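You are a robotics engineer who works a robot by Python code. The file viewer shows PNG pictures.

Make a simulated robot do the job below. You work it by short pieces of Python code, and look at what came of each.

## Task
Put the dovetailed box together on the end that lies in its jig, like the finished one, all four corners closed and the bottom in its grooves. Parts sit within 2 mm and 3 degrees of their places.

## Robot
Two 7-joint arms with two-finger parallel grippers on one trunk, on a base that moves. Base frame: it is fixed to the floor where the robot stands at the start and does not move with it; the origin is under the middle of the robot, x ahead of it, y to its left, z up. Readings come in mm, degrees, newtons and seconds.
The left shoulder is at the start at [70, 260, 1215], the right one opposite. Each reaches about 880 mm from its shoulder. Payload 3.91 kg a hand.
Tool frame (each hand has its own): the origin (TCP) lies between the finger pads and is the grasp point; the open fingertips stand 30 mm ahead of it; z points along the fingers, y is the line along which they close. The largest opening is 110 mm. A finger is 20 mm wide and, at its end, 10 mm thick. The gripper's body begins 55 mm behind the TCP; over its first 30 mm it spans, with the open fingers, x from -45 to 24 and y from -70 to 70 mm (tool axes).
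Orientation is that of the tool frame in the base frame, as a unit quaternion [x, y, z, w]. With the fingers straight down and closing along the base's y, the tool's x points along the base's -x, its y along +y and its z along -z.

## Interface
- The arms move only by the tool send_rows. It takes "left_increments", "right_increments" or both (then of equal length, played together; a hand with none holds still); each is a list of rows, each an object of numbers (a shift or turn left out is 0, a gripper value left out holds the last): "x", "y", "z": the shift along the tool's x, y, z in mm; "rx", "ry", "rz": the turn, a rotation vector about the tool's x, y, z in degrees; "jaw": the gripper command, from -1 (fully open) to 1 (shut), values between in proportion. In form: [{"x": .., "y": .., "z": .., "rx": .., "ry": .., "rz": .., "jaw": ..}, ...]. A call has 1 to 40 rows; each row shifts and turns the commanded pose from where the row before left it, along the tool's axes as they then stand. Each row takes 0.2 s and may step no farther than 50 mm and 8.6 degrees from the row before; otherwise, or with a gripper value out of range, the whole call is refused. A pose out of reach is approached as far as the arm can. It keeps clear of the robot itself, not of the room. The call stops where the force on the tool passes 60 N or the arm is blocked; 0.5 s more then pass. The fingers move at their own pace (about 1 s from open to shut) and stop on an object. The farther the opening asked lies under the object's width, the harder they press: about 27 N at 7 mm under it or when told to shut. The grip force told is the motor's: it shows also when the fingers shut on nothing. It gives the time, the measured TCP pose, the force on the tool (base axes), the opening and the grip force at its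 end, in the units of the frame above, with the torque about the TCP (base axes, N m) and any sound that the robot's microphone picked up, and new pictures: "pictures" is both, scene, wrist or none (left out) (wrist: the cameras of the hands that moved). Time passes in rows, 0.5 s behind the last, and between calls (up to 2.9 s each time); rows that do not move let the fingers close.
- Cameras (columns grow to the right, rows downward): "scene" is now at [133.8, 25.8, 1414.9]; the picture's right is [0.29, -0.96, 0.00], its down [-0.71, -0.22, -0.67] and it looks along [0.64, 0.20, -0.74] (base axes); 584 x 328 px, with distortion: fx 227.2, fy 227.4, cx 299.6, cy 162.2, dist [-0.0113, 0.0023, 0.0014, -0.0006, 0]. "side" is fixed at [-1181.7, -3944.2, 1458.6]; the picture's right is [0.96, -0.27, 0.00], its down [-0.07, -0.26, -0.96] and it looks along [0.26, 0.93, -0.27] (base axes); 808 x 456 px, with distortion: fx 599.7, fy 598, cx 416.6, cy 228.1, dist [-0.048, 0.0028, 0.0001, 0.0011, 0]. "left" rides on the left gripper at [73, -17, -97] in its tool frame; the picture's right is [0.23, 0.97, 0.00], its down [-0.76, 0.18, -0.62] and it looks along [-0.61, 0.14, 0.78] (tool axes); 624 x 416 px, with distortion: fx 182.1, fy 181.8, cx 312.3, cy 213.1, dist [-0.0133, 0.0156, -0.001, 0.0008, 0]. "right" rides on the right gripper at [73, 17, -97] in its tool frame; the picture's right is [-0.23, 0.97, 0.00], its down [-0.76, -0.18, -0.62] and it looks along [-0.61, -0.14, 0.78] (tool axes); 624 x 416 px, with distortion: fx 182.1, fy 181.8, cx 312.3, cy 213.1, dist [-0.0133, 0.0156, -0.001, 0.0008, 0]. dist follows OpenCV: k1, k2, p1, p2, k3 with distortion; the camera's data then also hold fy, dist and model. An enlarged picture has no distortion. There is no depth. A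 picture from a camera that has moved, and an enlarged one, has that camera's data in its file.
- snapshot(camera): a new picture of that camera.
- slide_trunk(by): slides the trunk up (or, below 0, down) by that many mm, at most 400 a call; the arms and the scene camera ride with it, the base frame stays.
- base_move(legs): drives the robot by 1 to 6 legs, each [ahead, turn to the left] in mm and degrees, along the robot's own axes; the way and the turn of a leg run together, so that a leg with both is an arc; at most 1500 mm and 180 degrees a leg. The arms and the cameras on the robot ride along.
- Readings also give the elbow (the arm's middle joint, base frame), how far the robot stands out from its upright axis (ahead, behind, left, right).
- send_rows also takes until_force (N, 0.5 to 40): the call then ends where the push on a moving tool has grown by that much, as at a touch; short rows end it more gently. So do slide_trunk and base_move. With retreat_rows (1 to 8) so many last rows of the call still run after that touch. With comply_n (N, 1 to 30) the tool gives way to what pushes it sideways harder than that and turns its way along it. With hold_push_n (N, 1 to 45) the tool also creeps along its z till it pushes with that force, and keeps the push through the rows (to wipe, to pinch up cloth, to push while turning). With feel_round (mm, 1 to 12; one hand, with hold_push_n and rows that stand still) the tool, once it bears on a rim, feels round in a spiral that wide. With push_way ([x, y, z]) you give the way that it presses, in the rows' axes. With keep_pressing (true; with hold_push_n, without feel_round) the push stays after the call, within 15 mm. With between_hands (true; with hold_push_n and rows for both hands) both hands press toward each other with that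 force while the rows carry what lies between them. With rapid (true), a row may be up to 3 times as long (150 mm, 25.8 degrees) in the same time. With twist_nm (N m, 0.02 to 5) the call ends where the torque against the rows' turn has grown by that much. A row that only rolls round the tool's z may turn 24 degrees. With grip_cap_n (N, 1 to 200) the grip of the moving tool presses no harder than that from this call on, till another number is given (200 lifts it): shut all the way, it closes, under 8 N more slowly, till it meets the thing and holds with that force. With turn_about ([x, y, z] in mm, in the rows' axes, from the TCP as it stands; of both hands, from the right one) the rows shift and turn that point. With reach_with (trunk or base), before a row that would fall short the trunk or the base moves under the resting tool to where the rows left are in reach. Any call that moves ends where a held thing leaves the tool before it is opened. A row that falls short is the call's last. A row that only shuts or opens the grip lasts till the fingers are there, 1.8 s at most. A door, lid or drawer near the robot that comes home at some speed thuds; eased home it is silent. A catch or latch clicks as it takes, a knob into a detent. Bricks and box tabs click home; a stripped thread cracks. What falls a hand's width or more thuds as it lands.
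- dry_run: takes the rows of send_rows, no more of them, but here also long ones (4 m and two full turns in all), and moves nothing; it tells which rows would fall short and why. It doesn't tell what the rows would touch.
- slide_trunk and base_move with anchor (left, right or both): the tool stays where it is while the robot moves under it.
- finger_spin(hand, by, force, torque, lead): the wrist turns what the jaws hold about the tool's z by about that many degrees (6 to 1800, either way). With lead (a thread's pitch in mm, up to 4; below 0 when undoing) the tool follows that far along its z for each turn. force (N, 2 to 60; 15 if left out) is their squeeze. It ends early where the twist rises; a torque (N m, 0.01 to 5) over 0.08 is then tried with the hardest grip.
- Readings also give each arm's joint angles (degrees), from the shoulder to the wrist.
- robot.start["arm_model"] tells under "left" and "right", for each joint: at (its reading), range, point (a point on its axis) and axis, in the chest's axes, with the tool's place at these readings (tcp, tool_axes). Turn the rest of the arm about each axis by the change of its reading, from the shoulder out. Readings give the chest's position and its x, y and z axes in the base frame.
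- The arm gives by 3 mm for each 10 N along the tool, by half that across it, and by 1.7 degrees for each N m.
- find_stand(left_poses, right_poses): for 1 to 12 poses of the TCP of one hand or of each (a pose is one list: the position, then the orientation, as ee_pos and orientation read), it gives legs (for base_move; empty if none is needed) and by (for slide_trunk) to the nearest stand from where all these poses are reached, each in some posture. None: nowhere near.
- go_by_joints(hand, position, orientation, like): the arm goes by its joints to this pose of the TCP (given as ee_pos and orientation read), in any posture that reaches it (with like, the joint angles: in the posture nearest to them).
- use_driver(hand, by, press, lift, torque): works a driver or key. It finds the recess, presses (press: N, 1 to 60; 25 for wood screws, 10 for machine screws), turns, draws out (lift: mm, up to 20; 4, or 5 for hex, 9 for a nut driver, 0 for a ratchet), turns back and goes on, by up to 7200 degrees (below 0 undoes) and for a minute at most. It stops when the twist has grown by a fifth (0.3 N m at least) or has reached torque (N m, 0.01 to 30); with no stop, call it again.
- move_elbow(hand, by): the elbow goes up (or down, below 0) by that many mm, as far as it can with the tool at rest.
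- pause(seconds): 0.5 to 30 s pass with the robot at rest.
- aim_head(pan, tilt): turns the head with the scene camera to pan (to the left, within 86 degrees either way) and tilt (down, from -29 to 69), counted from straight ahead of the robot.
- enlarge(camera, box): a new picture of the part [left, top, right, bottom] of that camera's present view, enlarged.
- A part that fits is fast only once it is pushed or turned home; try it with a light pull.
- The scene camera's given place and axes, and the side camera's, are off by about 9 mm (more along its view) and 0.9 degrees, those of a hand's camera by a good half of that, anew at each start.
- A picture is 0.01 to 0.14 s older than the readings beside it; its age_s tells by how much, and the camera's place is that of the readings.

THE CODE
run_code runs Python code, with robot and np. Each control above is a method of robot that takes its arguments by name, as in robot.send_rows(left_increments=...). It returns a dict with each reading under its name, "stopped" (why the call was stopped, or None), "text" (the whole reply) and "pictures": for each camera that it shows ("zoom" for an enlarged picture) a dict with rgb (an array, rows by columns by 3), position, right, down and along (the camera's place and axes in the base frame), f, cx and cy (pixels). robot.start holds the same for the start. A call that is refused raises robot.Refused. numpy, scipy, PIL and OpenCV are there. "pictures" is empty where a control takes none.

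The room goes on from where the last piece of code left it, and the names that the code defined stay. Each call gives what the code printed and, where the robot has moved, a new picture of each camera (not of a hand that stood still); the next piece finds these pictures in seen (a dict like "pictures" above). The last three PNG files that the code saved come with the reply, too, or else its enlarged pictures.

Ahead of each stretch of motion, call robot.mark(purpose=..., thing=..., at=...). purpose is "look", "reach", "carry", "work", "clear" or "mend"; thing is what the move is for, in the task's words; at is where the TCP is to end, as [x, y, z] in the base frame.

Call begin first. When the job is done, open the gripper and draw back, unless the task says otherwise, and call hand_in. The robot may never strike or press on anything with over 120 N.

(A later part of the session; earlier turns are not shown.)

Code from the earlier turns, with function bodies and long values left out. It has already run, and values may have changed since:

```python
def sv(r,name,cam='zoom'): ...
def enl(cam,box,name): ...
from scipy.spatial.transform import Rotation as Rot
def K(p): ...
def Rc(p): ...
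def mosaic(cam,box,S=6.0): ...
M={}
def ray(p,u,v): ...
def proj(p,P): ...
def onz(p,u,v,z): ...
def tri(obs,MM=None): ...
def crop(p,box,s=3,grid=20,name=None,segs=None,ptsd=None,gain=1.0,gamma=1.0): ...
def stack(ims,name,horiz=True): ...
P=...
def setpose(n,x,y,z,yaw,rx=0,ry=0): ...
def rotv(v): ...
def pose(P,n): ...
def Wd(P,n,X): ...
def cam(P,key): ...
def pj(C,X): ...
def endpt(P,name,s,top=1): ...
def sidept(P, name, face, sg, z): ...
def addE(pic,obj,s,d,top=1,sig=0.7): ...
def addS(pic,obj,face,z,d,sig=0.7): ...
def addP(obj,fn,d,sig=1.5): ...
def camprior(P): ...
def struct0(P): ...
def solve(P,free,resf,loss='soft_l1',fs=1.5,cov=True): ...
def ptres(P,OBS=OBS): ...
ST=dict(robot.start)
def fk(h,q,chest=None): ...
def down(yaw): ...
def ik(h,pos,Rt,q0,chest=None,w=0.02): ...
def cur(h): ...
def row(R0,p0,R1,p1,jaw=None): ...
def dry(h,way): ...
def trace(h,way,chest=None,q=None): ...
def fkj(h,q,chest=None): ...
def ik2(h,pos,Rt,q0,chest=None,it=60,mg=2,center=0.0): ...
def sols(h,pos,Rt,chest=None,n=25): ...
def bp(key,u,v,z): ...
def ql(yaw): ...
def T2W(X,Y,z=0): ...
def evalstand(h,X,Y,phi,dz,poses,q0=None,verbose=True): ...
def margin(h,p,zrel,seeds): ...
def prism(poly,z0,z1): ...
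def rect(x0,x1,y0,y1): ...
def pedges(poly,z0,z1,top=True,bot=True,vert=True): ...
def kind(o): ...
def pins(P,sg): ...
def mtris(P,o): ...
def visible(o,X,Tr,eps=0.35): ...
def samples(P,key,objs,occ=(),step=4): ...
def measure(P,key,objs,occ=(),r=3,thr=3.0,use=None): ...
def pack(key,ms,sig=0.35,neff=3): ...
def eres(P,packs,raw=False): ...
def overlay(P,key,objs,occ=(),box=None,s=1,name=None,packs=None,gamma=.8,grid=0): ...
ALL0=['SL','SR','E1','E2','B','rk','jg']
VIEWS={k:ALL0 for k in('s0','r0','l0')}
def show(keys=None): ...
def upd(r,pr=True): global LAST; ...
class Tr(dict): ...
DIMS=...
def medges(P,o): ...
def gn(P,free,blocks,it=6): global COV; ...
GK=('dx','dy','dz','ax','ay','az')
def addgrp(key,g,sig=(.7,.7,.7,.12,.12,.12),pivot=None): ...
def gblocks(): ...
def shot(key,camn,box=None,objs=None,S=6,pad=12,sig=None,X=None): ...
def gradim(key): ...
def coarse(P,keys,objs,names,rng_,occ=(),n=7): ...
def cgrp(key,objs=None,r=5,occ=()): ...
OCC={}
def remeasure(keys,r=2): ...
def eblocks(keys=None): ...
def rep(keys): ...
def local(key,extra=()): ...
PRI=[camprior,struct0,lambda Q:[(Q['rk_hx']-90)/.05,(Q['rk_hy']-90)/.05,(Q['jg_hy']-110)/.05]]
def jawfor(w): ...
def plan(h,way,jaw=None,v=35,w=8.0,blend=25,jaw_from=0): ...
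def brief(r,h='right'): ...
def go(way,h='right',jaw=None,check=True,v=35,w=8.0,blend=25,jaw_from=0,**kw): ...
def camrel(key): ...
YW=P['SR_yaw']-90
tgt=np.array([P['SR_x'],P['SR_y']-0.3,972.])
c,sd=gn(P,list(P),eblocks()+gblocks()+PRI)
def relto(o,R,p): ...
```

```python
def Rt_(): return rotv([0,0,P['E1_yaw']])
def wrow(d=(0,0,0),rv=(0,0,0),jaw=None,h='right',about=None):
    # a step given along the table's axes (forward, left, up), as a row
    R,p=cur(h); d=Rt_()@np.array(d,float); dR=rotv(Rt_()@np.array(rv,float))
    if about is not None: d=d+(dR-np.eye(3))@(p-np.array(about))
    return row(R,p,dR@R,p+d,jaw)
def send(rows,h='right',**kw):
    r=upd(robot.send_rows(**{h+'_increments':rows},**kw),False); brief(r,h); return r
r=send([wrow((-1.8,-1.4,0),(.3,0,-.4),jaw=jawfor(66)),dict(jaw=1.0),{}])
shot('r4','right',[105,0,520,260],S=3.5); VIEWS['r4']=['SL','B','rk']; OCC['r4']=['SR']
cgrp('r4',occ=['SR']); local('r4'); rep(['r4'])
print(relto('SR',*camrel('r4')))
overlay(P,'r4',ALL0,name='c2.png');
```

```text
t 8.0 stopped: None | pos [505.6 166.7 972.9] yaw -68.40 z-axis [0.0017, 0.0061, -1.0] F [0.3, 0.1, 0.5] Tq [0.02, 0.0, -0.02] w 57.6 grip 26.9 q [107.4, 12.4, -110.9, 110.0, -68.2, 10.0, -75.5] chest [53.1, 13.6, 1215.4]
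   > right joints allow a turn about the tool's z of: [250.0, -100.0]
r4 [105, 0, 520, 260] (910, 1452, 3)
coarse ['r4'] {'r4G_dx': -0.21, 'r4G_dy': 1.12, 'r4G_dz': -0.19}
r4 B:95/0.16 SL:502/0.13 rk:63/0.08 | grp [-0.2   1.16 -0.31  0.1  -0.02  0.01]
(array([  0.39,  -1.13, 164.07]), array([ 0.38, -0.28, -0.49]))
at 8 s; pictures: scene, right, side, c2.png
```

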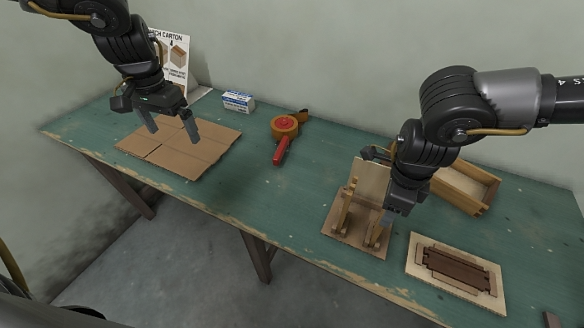

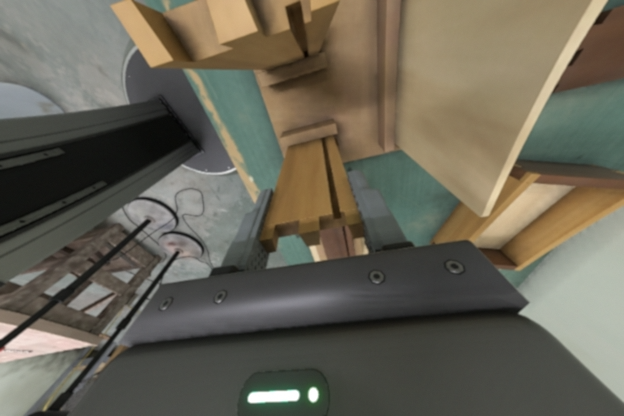

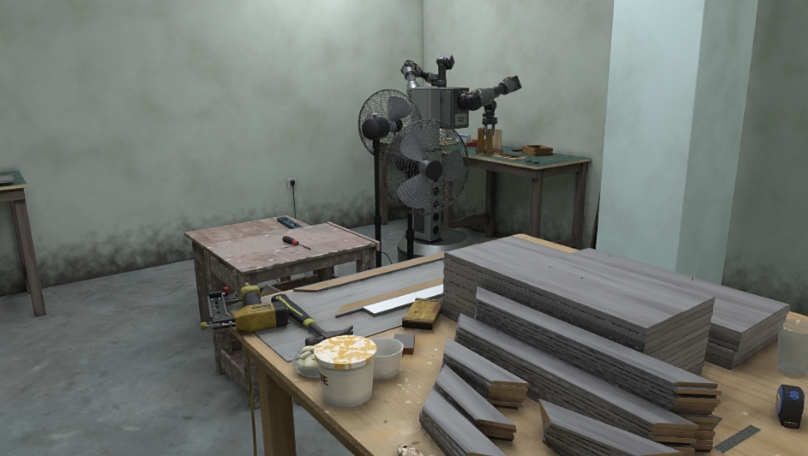

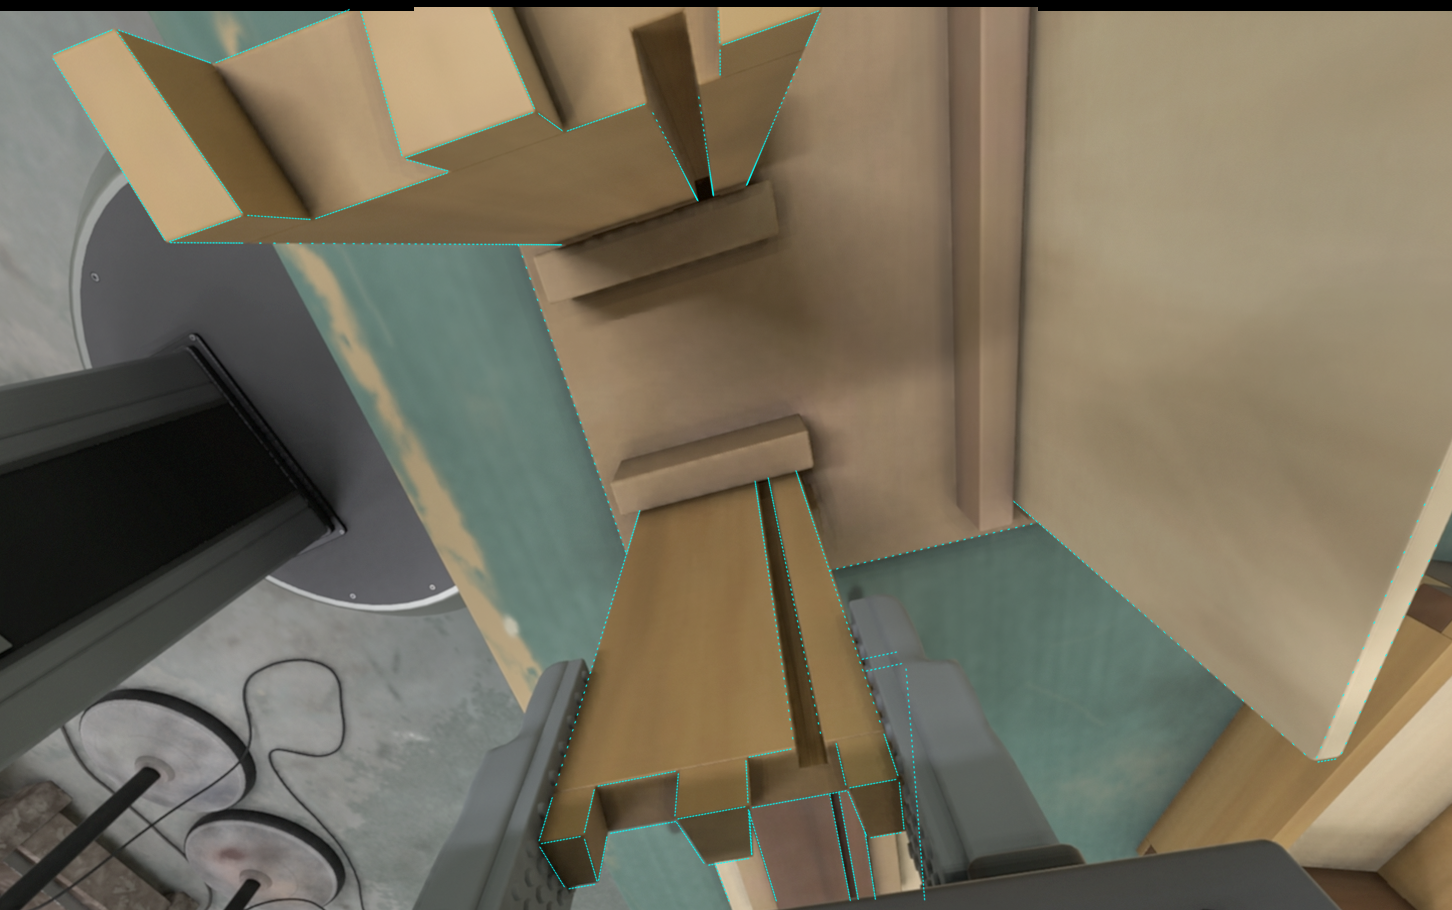

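```python
R0,p0=cur('right')
Rg=Rt_()@rotv([0.3,0,0])@down(-90)
tg=Wd(P,'E1',[0,-69.5,0])+Rt_()@np.array([0,-1.1,164.1]); print(tg)
robot.mark(purpose='carry',thing='right side onto the end in the jig',at=[float(v) for v in tg])
r=go([(p0+[0,0,58],R0),(tg+[0,0,52],Rg),(tg+[0,0,11.84+9],Rg)],v=28,blend=18)
```

```text
[612.99 -85.01 978.63]
t 11.5 stopped: None | pos [613.7 -84.9 999.3] yaw -67.73 z-axis [-0.0017, 0.0011, -1.0] F [-0.8, -0.3, -0.3] Tq [-0.02, 0.01, -0.01] w 57.6 grip 26.6 q [120.3, 52.1, -124.1, 122.1, -72.6, 10.5, -106.4] chest [53.4, 13.2, 1215.5]
   > right joints allow a turn about the tool's z of: [280.0, -60.0]
at 12 s; pictures: scene, right, side
```

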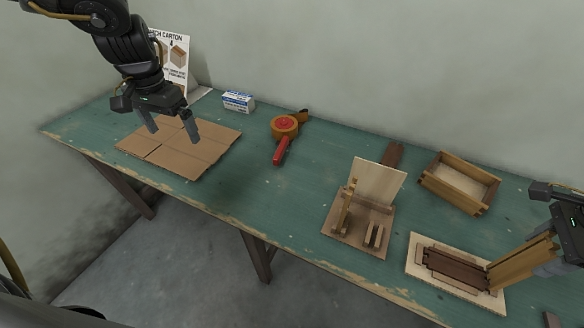

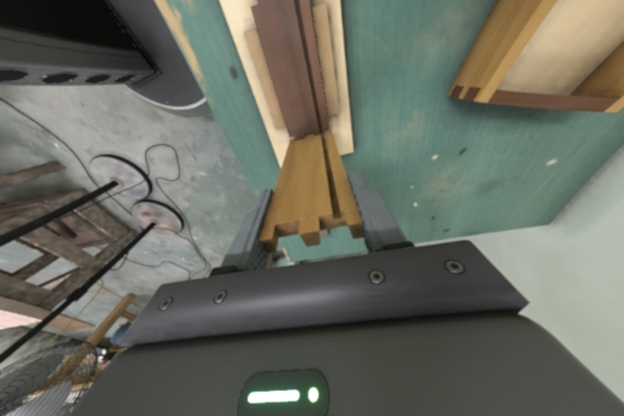

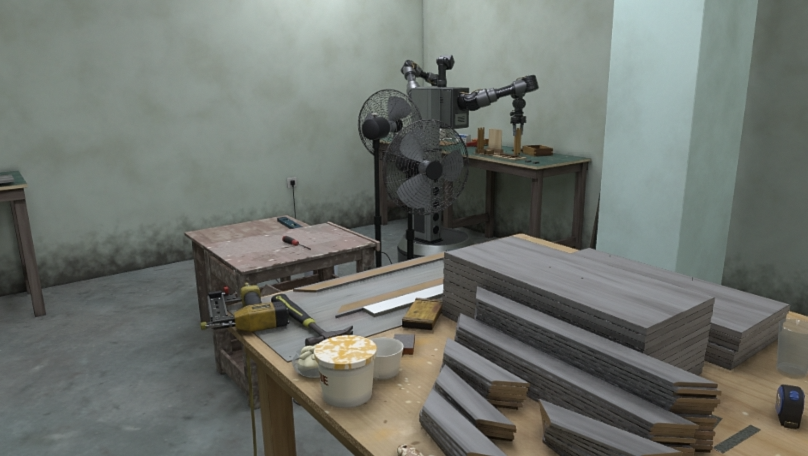

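```python
PO=('x','y','z','yaw','rx','ry')
def putpose(n,R,t):
    yaw=np.degrees(np.arctan2(R[1,0]-R[0,1],R[0,0]+R[1,1])); rv=np.degrees(Rot.from_matrix(rotv([0,0,-yaw])@R).as_rotvec())
    setpose(n,*[float(v) for v in (*t,yaw,rv[0],rv[1])])
def inE1(o,pt=(0,0,0),ref='E1'):
    R,t=pose(P,o); Re=rotv([0,0,P[ref+'_yaw']]); te=pose(P,ref)[1]
    return Re.T@(R@np.array(pt,float)+t-te),np.degrees(Rot.from_matrix(Re.T@R).as_rotvec())
def grpk(keys): return [M[k]['grp']+'_'+x for k in keys for x in GK]
def fitobj(keys,objs,rs=(4,2,1.5),extra=()):
    global sd
    for rr in rs:
        remeasure(keys,rr); c,sd=gn(P,grpk(keys)+[o+'_'+k for o in objs for k in PO]+list(extra),eblocks(keys)+gblocks())
    rep(keys)
    for o in objs: print(o,'rel E1',*inE1(o),'sd',np.array([sd[o+'_'+k] for k in PO]))
Rh,ph=cur('right')
putpose('SRa',Rt_(),Wd(P,'E1',[0.5,-69.5,20.8]))
shot('s5','scene',[310,130,584,328]); shot('r5','right',[215,0,385,255])
VIEWS['s5']=['SL','E1','E2','B','rk','jg']; VIEWS['r5']=['E1','jg']; OCC['s5']=OCC['r5']=['SRa']
for k in('s5','r5'): cgrp(k,occ=['SRa']); local(k)
coarse(P,['s5','r5'],['SRa'],['SRa_x','SRa_y','SRa_z','SRa_rx','SRa_ry'],[2.5,2.5,2,.6,.6],occ=['E1'])
for k in('s5','r5'): VIEWS[k]=VIEWS[k]+['SRa']; OCC[k]=()
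fitobj(['s5','r5'],['SRa'])
overlay(P,'s5',VIEWS['s5'],box=[900,520,1644,1100],s=2,name='c1.png'); overlay(P,'r5',VIEWS['r5'],name='c2.png',s=.8); 
overlay(P,'r5',VIEWS['r5'],box=[380,700,760,940],name='c3.png',s=3.5);
```

```text
s5 [310, 130, 584, 328] (1188, 1644, 3)
r5 [215, 0, 385, 255] (1530, 1020, 3)
coarse ['s5'] {'s5G_dx': 0.36, 's5G_dy': 0.2, 's5G_dz': 0.18}
coarse ['r5'] {'r5G_dx': 0.07, 'r5G_dy': 0.7, 'r5G_dz': -0.76}
coarse ['s5', 'r5'] {'SRa_x': 1.02, 'SRa_y': -0.2, 'SRa_z': -1.1, 'SRa_rx': -0.14, 'SRa_ry': 0.5}
s5 B:204/0.10 E1:379/0.13 E2:81/0.07 SL:169/0.20 SRa:445/0.21 jg:325/0.12 rk:246/0.11 | grp [ 0.4   0.17  0.14  0.01  0.   -0.01]
r5 E1:287/0.22 SRa:707/0.49 jg:105/0.12 | grp [-0.03  1.18 -0.46 -0.12 -0.03  0.06]
SRa rel E1 [  1.36 -70.02  20.14] [-0.2   0.39  0.37] sd [0.02 0.02 0.05 0.02 0.02 0.02]
at 12 s; pictures: c1.png, c2.png, c3.png
```

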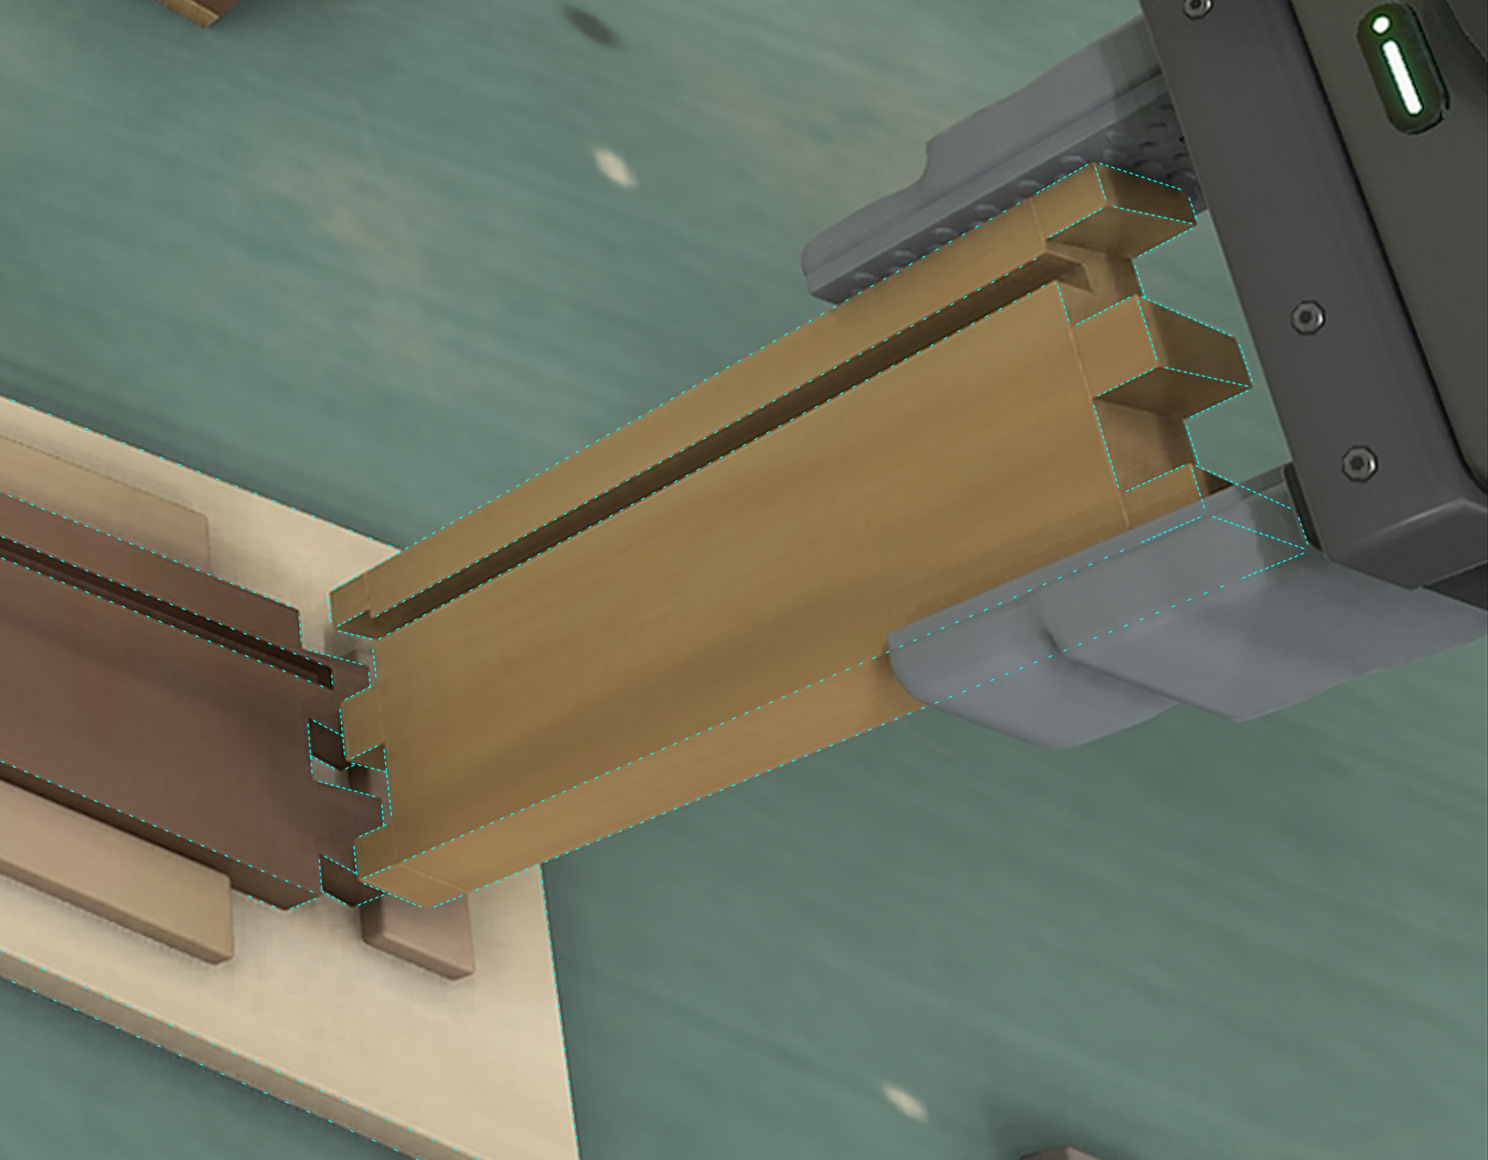

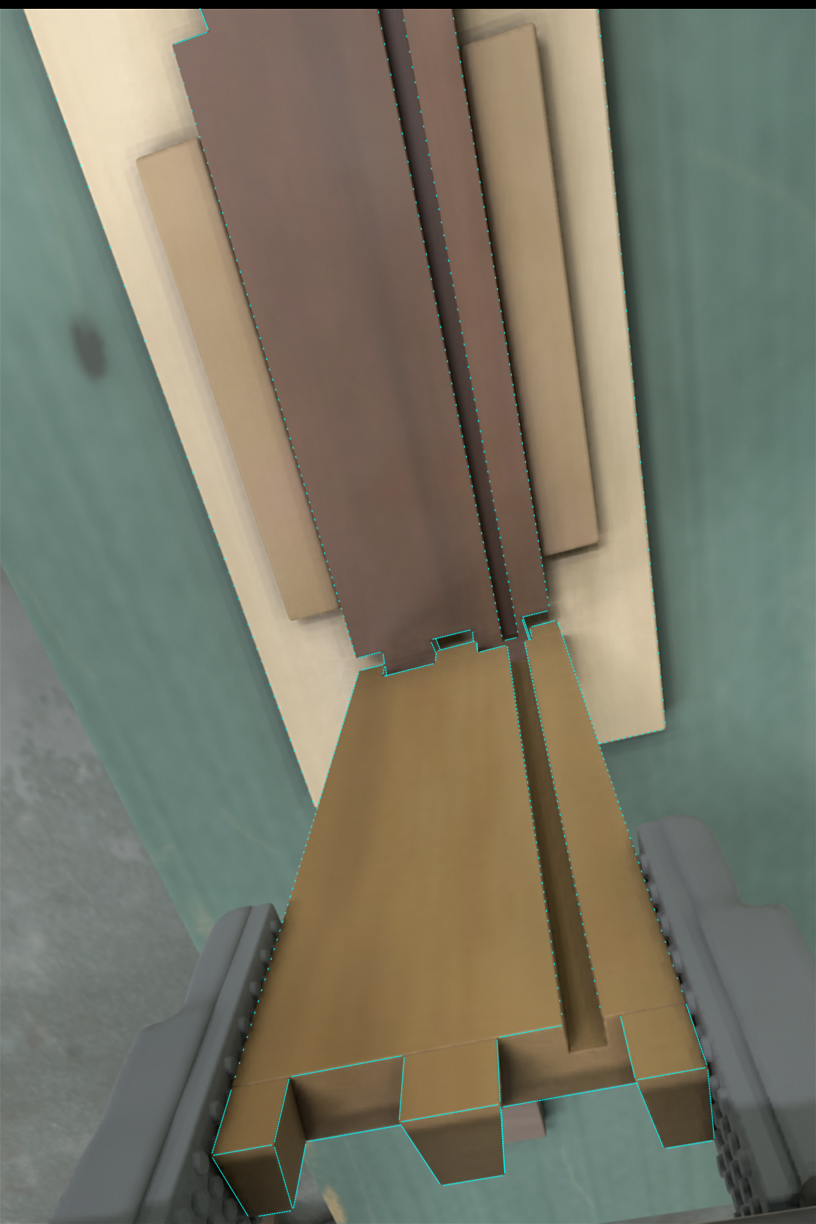

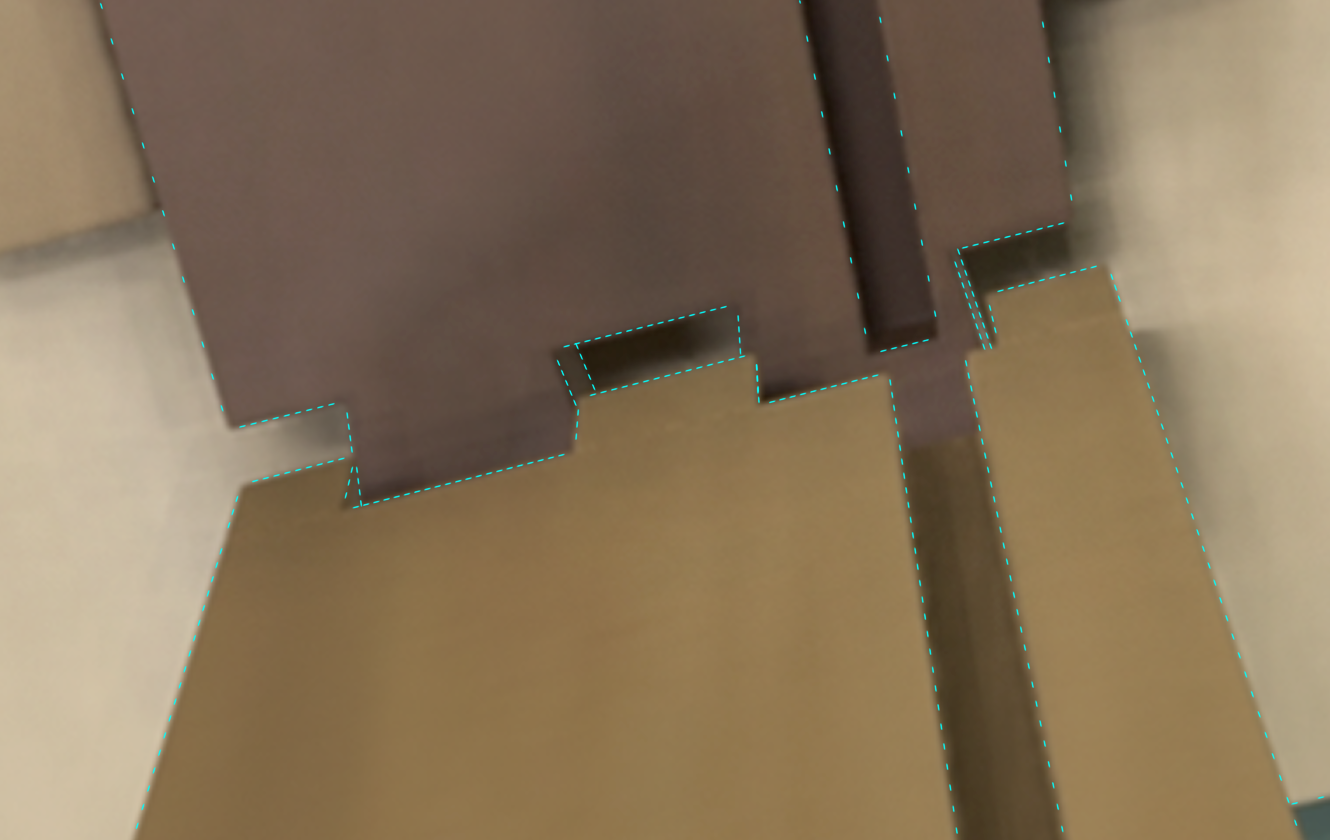

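```python
c,sd=gn(P,list(P),eblocks()+gblocks()+PRI,it=3); print(c); show(DIMS+['zt','E1_z','right_f','scene_f']); print(inE1('SRa'))
LOG=[]
def servo(o,target,rvt=(0,0,0),n=2,pt=(0,0,0),key=None,gain=1.0,**kw):
    t,rv=inE1(o,pt); d=(np.array(target)-t)*gain; dr=(np.array(rvt)-rv)*gain
    # the pivot, as the readings count it
    about=cur('right')[1]+(Wd(P,o,pt)-camrel(key)[1])
    rw=wrow(d,dr,about=about); print('cmd d',d,'rv',dr)
    rows=[{k:v/n for k,v in rw.items()} for _ in range(n)]
    LOG.append((o,t,rv,d,dr)); return send(rows,**kw),d,dr
def track(o,new,d,dr,tag,sbox,rbox,stat_s,stat_r,pt=(0,0,0),rng_=(1.5,1.5,1.2,.4,.4)):
    R,t=pose(P,o); c=R@np.array(pt,float)+t; dR=rotv(Rt_()@np.array(dr,float)); putpose(new,dR@R,c+dR@(t-c)+Rt_()@np.array(d,float))
    ks,kr='s'+tag,'r'+tag
    shot(ks,'scene',sbox); shot(kr,'right',rbox); VIEWS[ks]=list(stat_s); VIEWS[kr]=list(stat_r)
    for k in(ks,kr): OCC[k]=[new]; cgrp(k,r=2.5,occ=[new]); local(k)
    coarse(P,[ks,kr],[new],[new+'_'+k for k in('x','y','z','rx','ry')],rng_,occ=[x for x in stat_r if x not in('jg',)])
    for k in(ks,kr): VIEWS[k]=VIEWS[k]+[new]; OCC[k]=()
    fitobj([ks,kr],[new])
    a,b=inE1(o,pt),inE1(new,pt); print('moved',b[0]-a[0],b[1]-a[1],'| asked',np.array(d),np.array(dr))
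r,d,dr=servo('SRa',(0,-69.5,13.9),key='r5')
track('SRa','SRb',d,dr,'6',[400,200,584,328],[215,0,385,255],['E1','jg'],['E1','jg'])
stack([overlay(P,'s6',VIEWS['s6'],box=[440,360,700,600],s=3),overlay(P,'r6',VIEWS['r6'],box=[420,700,740,940],s=3)],'c1.png')
```

```text
3165.040567742867
W=57.96(0.02) T=11.62(0.01) Te=11.83(0.01) L=189.93(0.08) E=150.11(0.06) hi=7.84(0.01) ho=5.88(0.01) mi=11.82(0.01) mo=7.97(0.02) Hi=8.22(0.03) Ho=6.38(0.03) Mi=12.69(0.06) Mo=8.79(0.05) Ts=12.01(0.02) g0=9.98(0.01) g1=14.80(0.01) gd=5.11(0.03) Bw=134.97(0.06) Bl=175.25(0.12) Bt=3.98(0.02) rk_hx=89.98(0.03) rk_hy=89.99(0.03) rk_t=5.15(0.04) jg_hx=59.99(0.02) jg_hy=110.04(0.04) jg_t=10.79(0.04) zt=807.36(2.30) E1_z=818.62(2.30) right_f=0.08(0.02) scene_f=-0.12(0.04)
(array([  1.34, -70.  ,  20.28]), array([-0.17,  0.39,  0.37]))
cmd d [-1.34  0.5  -6.38] rv [ 0.17 -0.39 -0.37]
t 12.3 stopped: None | pos [612.2 -86.9 993.1] yaw -67.83 z-axis [0.0045, 0.0066, -1.0] F [-0.1, -0.5, -0.9] Tq [-0.03, -0.02, 0.03] w 57.6 grip 27.9 q [120.6, 52.3, -125.5, 123.0, -71.2, 9.4, -105.8] chest [52.8, 13.9, 1214.5]
   > right joints allow a turn about the tool's z of: [270.0, -60.0]
s6 [400, 200, 584, 328] (768, 1104, 3)
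r6 [215, 0, 385, 255] (1530, 1020, 3)
coarse ['s6'] {'s6G_dx': 0.26, 's6G_dy': 0.02, 's6G_dz': 0.31}
coarse ['r6'] {'r6G_dx': 0.4, 'r6G_dy': 1.61, 'r6G_dz': -0.91}
coarse ['s6', 'r6'] {'SRb_x': -0.08, 'SRb_y': 0.22, 'SRb_z': 0.6, 'SRb_rx': 0.09, 'SRb_ry': -0.01}
s6 E1:360/0.11 SRb:441/0.15 jg:325/0.09 | grp [ 0.04 -0.4   0.34  0.03 -0.01  0.02]
r6 E1:277/0.14 SRb:697/0.38 jg:105/0.07 | grp [ 0.36  1.42 -0.73  0.06 -0.01  0.01]
SRb rel E1 [  0.04 -69.22  14.73] [ 0.11 -0.03  0.37] sd [0.02 0.02 0.05 0.02 0.03 0.03]
moved [-1.3   0.77 -5.55] [ 0.28 -0.42  0.  ] | asked [-1.34  0.5  -6.38] [ 0.17 -0.39 -0.37]
at 12 s; pictures: scene, right, side, c1.png
```

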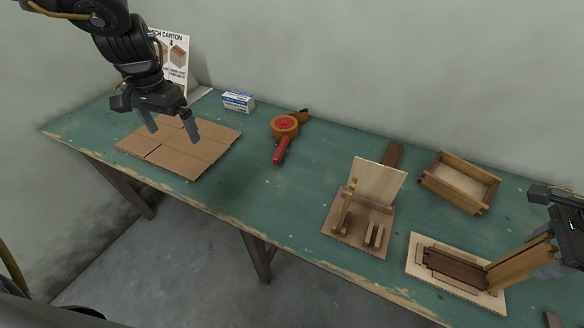

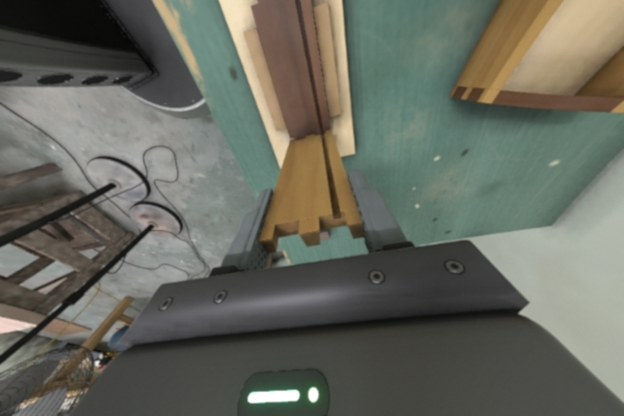

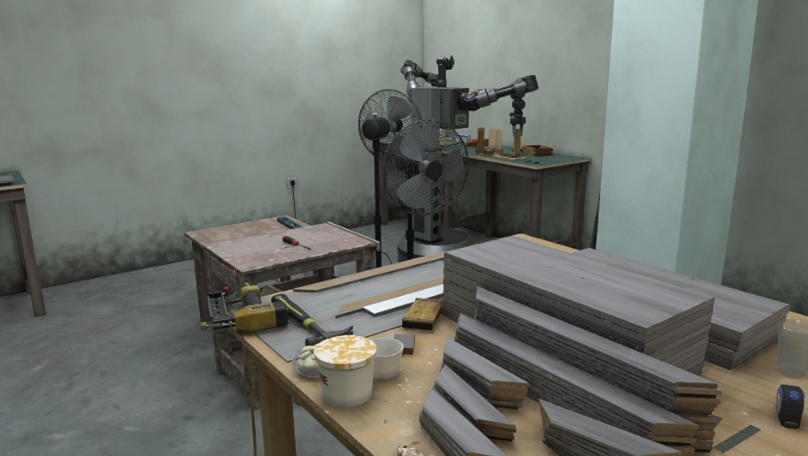

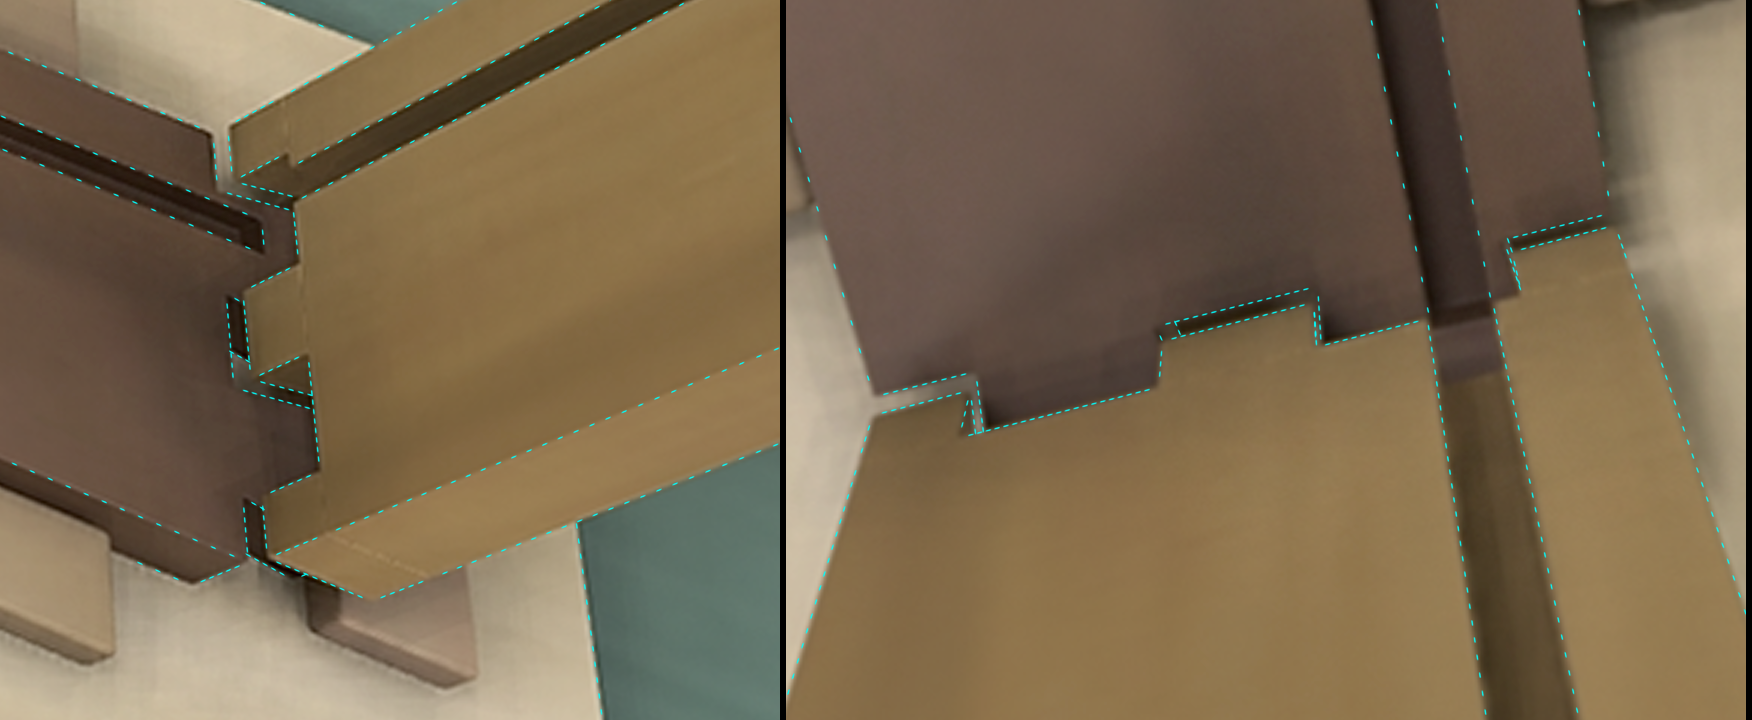

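```python
robot.mark(purpose='work',thing='press the right side home in the end',at=[612.2,-86.9,978.5])
rows=[wrow((0,-0.12,-1.5),(0,0,-0.3))]+[wrow((0,0,-1.5)) for _ in range(11)]
r=send(rows,until_force=8)
```

```text
t 15.6 stopped: stopped in row 12 (right hand): the force on the tool changed by as much as was asked; the commanded pose now lies on the row's line, as far along as the tool got | pos [611.4 -85.2 978.4] yaw -68.24 z-axis [0.0067, 0.0027, -1.0] F [-0.4, -0.4, 0.2] Tq [-0.02, 0.0, 0.03] w 57.6 grip 27.4 q [118.3, 52.2, -125.6, 122.5, -70.3, 7.4, -105.6] chest [52.5, 13.9, 1214.5]
   > right joints allow a turn about the tool's z of: [270.0, -60.0]
   > stopped in row 12 (right hand): the force on the tool changed by as much as was asked; the commanded pose now lies on the row's line, as far along as the tool got
at 16 s; pictures: scene, right, side
```

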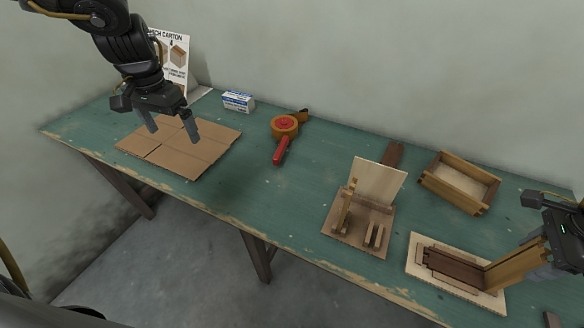

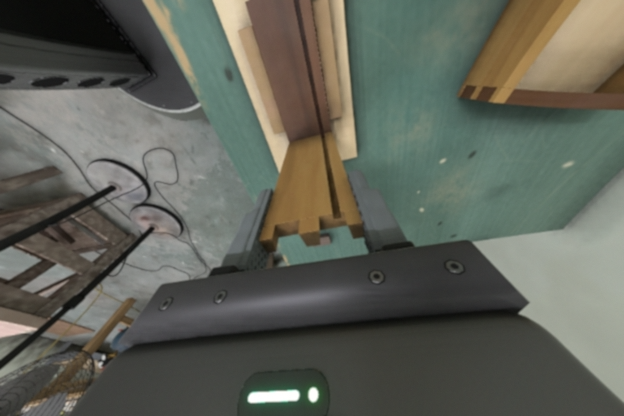

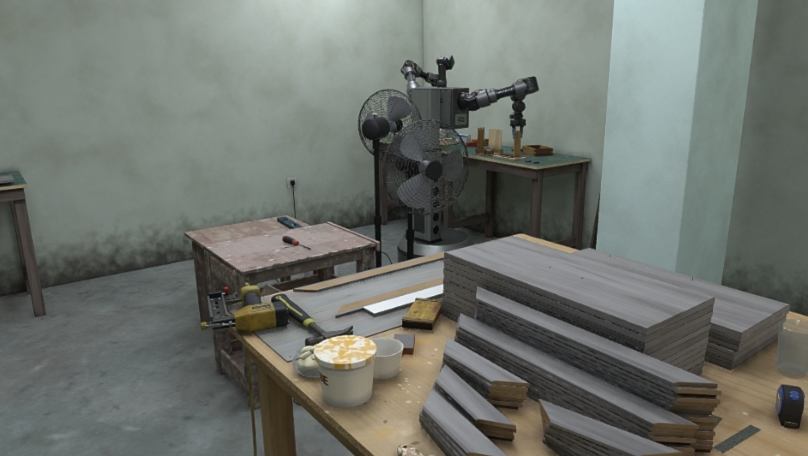

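```python
track('SRb','SRc',(0,-.1,-14.6),(0,0,-.3),'7',[400,200,584,328],[215,0,385,255],['E1','jg'],['E1','jg'])
stack([crop(M['s7'],[440,360,700,600],3,grid=0,gamma=.8),crop(M['r7'],[420,700,740,940],3,grid=0,gamma=.8)],'c1.png')
```

```text
s7 [400, 200, 584, 328] (768, 1104, 3)
r7 [215, 0, 385, 255] (1530, 1020, 3)
coarse ['s7'] {'s7G_dx': 0.46, 's7G_dy': -0.03, 's7G_dz': -0.06}
coarse ['r7'] {'r7G_dx': 0.65, 'r7G_dy': 1.21, 'r7G_dz': 0.13}
coarse ['s7', 'r7'] {'SRc_x': 0.08, 'SRc_y': 0.14, 'SRc_z': -0.47, 'SRc_rx': -0.21, 'SRc_ry': 0.01}
s7 E1:340/0.13 SRc:390/0.16 jg:325/0.12 | grp [ 0.23 -0.8  -0.19  0.04 -0.02  0.05]
r7 E1:253/0.15 SRc:669/0.41 jg:101/0.10 | grp [0.8  0.97 0.65 0.12 0.   0.15]
SRc rel E1 [  0.17 -69.11   0.01] [ 0.04 -0.03 -0.13] sd [0.02 0.03 0.06 0.03 0.03 0.03]
moved [  0.13   0.12 -14.73] [-0.07 -0.01 -0.5 ] | asked [  0.   -0.1 -14.6] [ 0.   0.  -0.3]
at 16 s; pictures: c1.png
```

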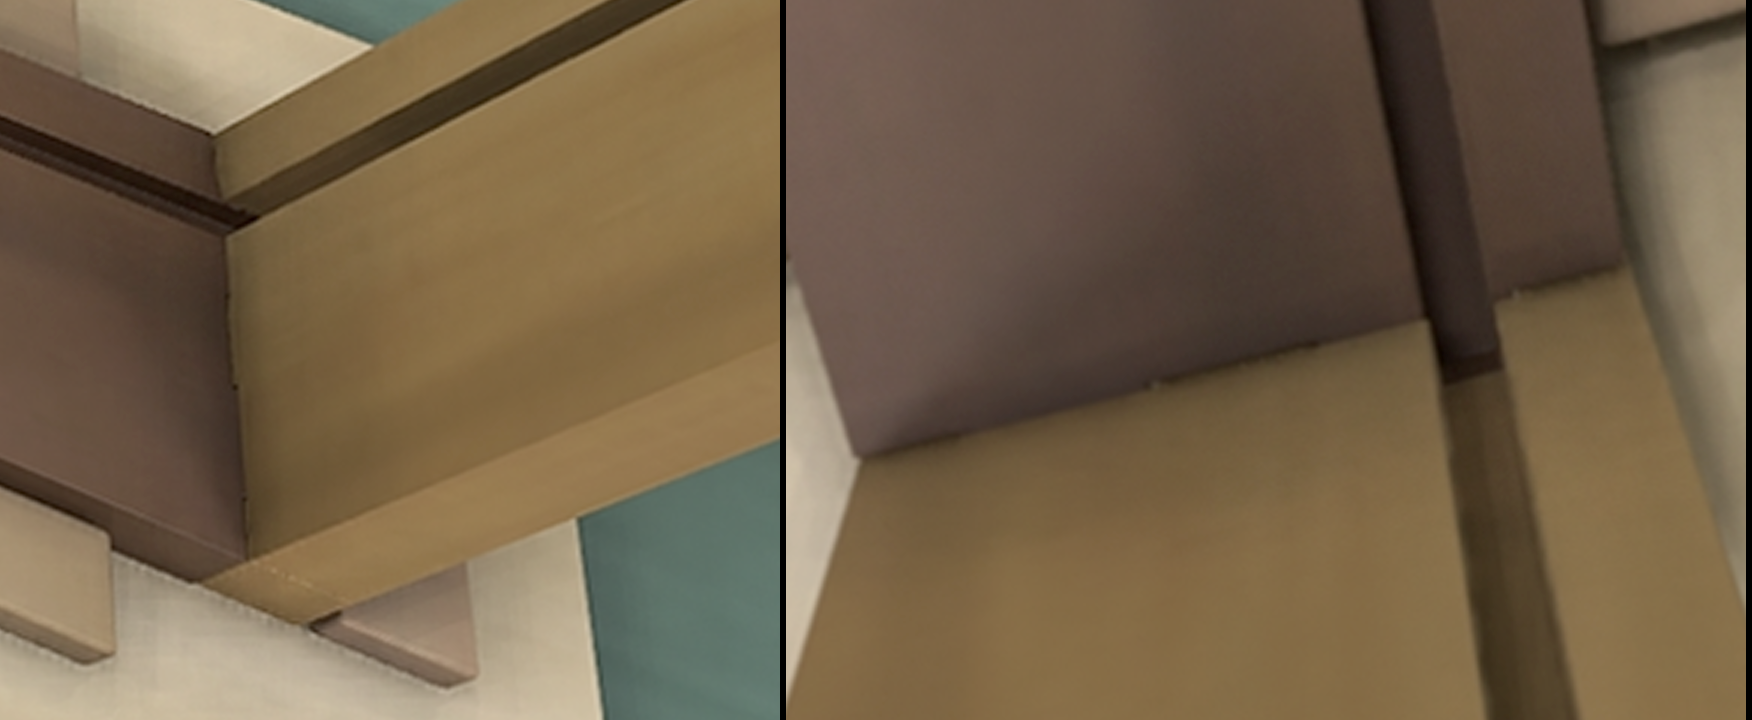

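```python
r=send([{} for _ in range(6)],hold_push_n=25)
```

```text
t 16.9 stopped: None | pos [610.5 -83.4 979.1] yaw -68.14 z-axis [0.0083, 0.0016, -1.0] F [1.3, -0.9, 24.5] Tq [-0.2, 0.2, 0.0] w 57.7 grip 27.0 q [117.9, 52.0, -125.4, 122.3, -70.2, 7.2, -105.6] chest [50.0, 15.4, 1214.4]
   > right joints allow a turn about the tool's z of: [270.0, -60.0]
at 17 s; pictures: scene, side
```

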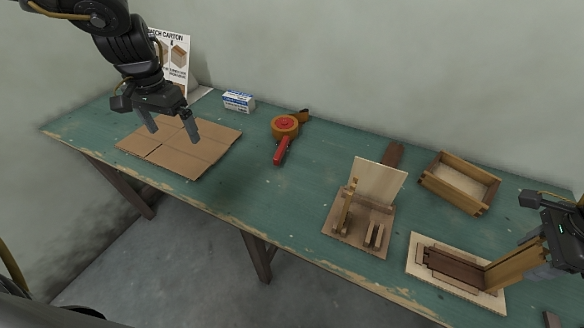

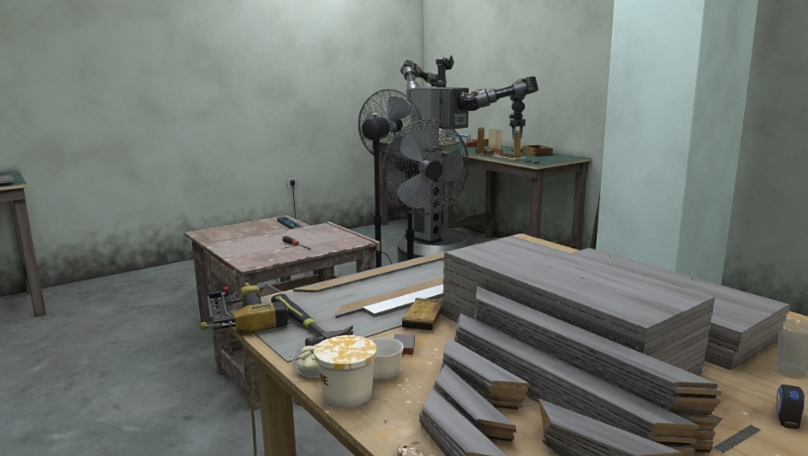

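```python
print(LAST['text'])
r=upd(robot.pause(seconds=0.5),False); brief(r)
track('SRc','SRd',(0,0,0),(0,0,0),'8',[400,200,584,328],[215,0,385,255],['E1','jg'],['E1','jg'],rng_=(.7,.7,.5,.8,.8))
```

```text
time_s: 16.9
left_ee_pos: [233.7, 619.6, 1070.6]
left_orientation: [-0.257, 0.966, -0.001, 0.001]
left_force: [-0.1, -0.4, -0.1]
left_mean force: [-0.22, 0.0, -0.08]
left_torque: [0.02, 0.03, 0.0]
left_width: 109.9
left_finger_force: 0.2
left_joint angles: [-34.6, 134.1, 25.1, 112.0, -59.5, 25.7, 141.9]
left_elbow: [6.1, 591.6, 1421.6]
right_ee_pos: [610.5, -83.4, 979.1]
right_orientation: [0.56, 0.828, 0.003, 0.003]
right_force: [1.3, -0.9, 24.5]
right_mean force: [0.99, -0.91, 18.91]
right_torque: [-0.2, 0.2, 0.0]
right_width: 57.7
right_finger_force: 27.0
right_joint angles: [117.9, 52.0, -125.4, 122.3, -70.2, 7.2, -105.6]
right_elbow: [581.2, -305.5, 1317.3]
right joints allow a turn about the tool's z of: [270.0, -60.0]
trunk travel left (down, up): [-725.0, 215.0]
robot x, y, heading: [55.1, 13.7, 29.7]
stands out: [512.0, 284.0, 609.0, 619.0]
chest position: [50.0, 15.4, 1214.4]
chest axes: [[0.8678, 0.497, 0.0015], [-0.497, 0.8678, -0.0014], [-0.002, 0.0005, 1.0]]
head pan, tilt: [17.0, 47.9]
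t 17.4 stopped: None | pos [610.5 -83.5 979.1] yaw -68.14 z-axis [0.0083, 0.0016, -1.0] F [1.4, -1.7, 24.2] Tq [-0.2, 0.19, 0.01] w 57.6 grip 26.5 q [117.9, 52.0, -125.4, 122.3, -70.2, 7.2, -105.6] chest [50.0, 15.4, 1214.4]
s8 [400, 200, 584, 328] (768, 1104, 3)
r8 [215, 0, 385, 255] (1530, 1020, 3)
coarse ['s8'] {'s8G_dx': 0.33, 's8G_dy': -0.05, 's8G_dz': 0.21}
coarse ['r8'] {'r8G_dx': 0.24, 'r8G_dy': 0.75, 'r8G_dz': -0.17}
coarse ['s8', 'r8'] {'SRd_x': 0.09, 'SRd_y': -0.25, 'SRd_z': -0.53, 'SRd_rx': -0.83, 'SRd_ry': -0.1}
s8 E1:340/0.15 SRd:390/0.15 jg:324/0.13 | grp [ 0.05 -0.86 -0.08  0.04 -0.03  0.05]
r8 E1:263/0.16 SRd:665/0.35 jg:100/0.13 | grp [ 0.13  0.6   0.37  0.08 -0.   -0.04]
SRd rel E1 [  0.15 -69.17  -0.1 ] [-0.68 -0.2  -0.18] sd [0.02 0.03 0.06 0.03 0.03 0.03]
moved [-0.02 -0.06 -0.11] [-0.71 -0.16 -0.05] | asked [0 0 0] [0 0 0]
at 17 s; pictures: scene, side, 264_zoom.png, 265_zoom.png, 266_zoom.png
```

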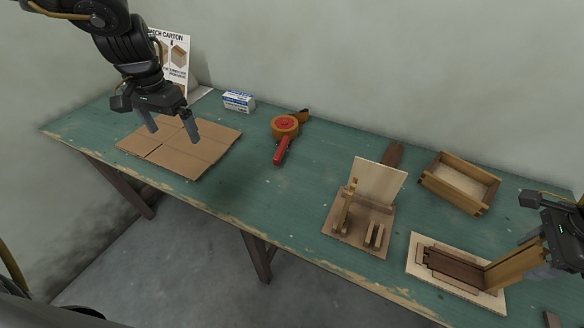

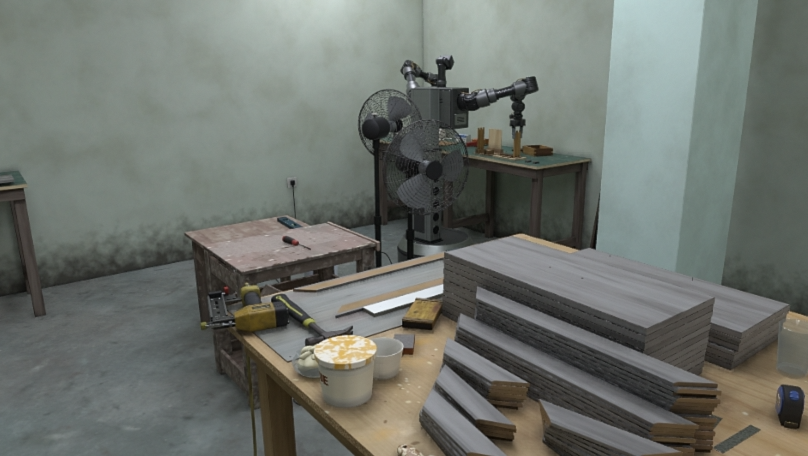

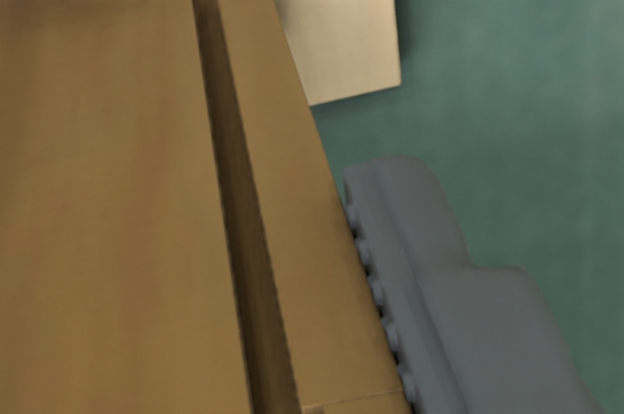

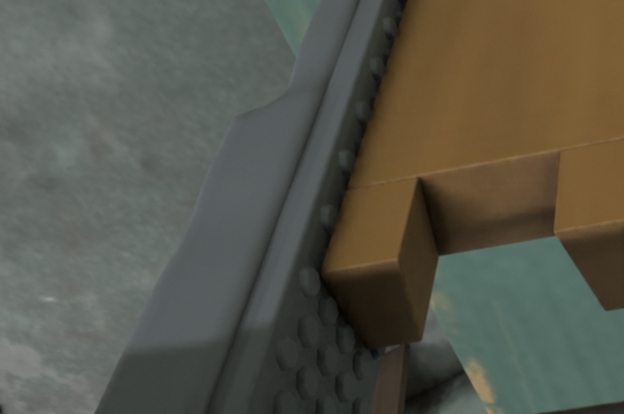

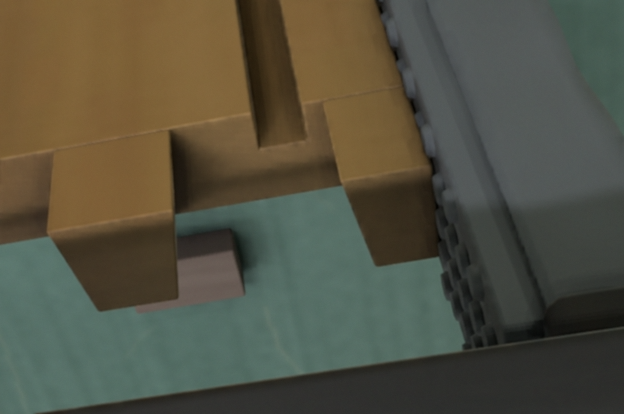

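```python
r=send([wrow((0,0,2.0)) for _ in range(4)]+[{},{}])
if ST['right_force'][2]>-3:
    n=max(0,ST['right_force'][2])*0.36+2.0
    r=send([wrow((0,0,n/3)) for _ in range(3)]+[{},{}],until_force=max(0,ST['right_force'][2])+4)
track('SRc','SRe',(0,0,.5),(0,0,0),'9',[400,200,584,328],[215,0,385,255],['jg'],['jg'],rng_=(.7,.7,2,.8,.8))
stack([overlay(P,'s9',['E1','SRe','jg'],box=[300,330,700,620],s=3),overlay(P,'r9',['E1','SRe','jg'],box=[420,700,740,940],s=2)],'c1.png')
```

```text
t 18.7 stopped: None | pos [612.1 -84.1 978.6] yaw -68.14 z-axis [0.0017, 0.0061, -1.0] F [-0.8, -0.1, 3.7] Tq [-0.01, 0.17, -0.03] w 57.6 grip 26.7 q [118.0, 52.3, -125.1, 122.4, -70.3, 7.5, -105.7] chest [52.5, 13.1, 1213.6]
   > right joints allow a turn about the tool's z of: [270.0, -60.0]
t 19.9 stopped: None | pos [611.5 -85.5 980.3] yaw -68.24 z-axis [0.0056, 0.0083, -1.0] F [-0.6, 0.2, -1.0] Tq [0.11, 0.03, 0.01] w 57.6 grip 27.2 q [118.3, 52.5, -125.0, 122.8, -70.6, 7.5, -105.5] chest [52.9, 14.5, 1214.4]
   > right joints allow a turn about the tool's z of: [270.0, -60.0]
s9 [400, 200, 584, 328] (768, 1104, 3)
r9 [215, 0, 385, 255] (1530, 1020, 3)
coarse ['s9'] {'s9G_dx': 0.14, 's9G_dy': 0.13, 's9G_dz': 0.52}
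coarse ['r9'] {'r9G_dx': 0.35, 'r9G_dy': 2.5, 'r9G_dz': -0.27}
coarse ['s9', 'r9'] {'SRe_x': 0.18, 'SRe_y': -0.79, 'SRe_z': 1.31, 'SRe_rx': -0.37, 'SRe_ry': -0.2}
s9 SRe:406/0.15 jg:324/0.08 | grp [ 0.05 -0.59  0.5   0.05 -0.01  0.03]
r9 SRe:670/0.41 jg:103/0.08 | grp [ 0.51  1.68 -0.75  0.19  0.07 -0.03]
SRe rel E1 [  0.05 -69.95   1.85] [-0.32 -0.15 -0.18] sd [0.04 0.04 0.07 0.03 0.03 0.04]
moved [-0.12 -0.84  1.84] [-0.36 -0.11 -0.05] | asked [0.  0.  0.5] [0 0 0]
at 20 s; pictures: scene, side, c1.png
```

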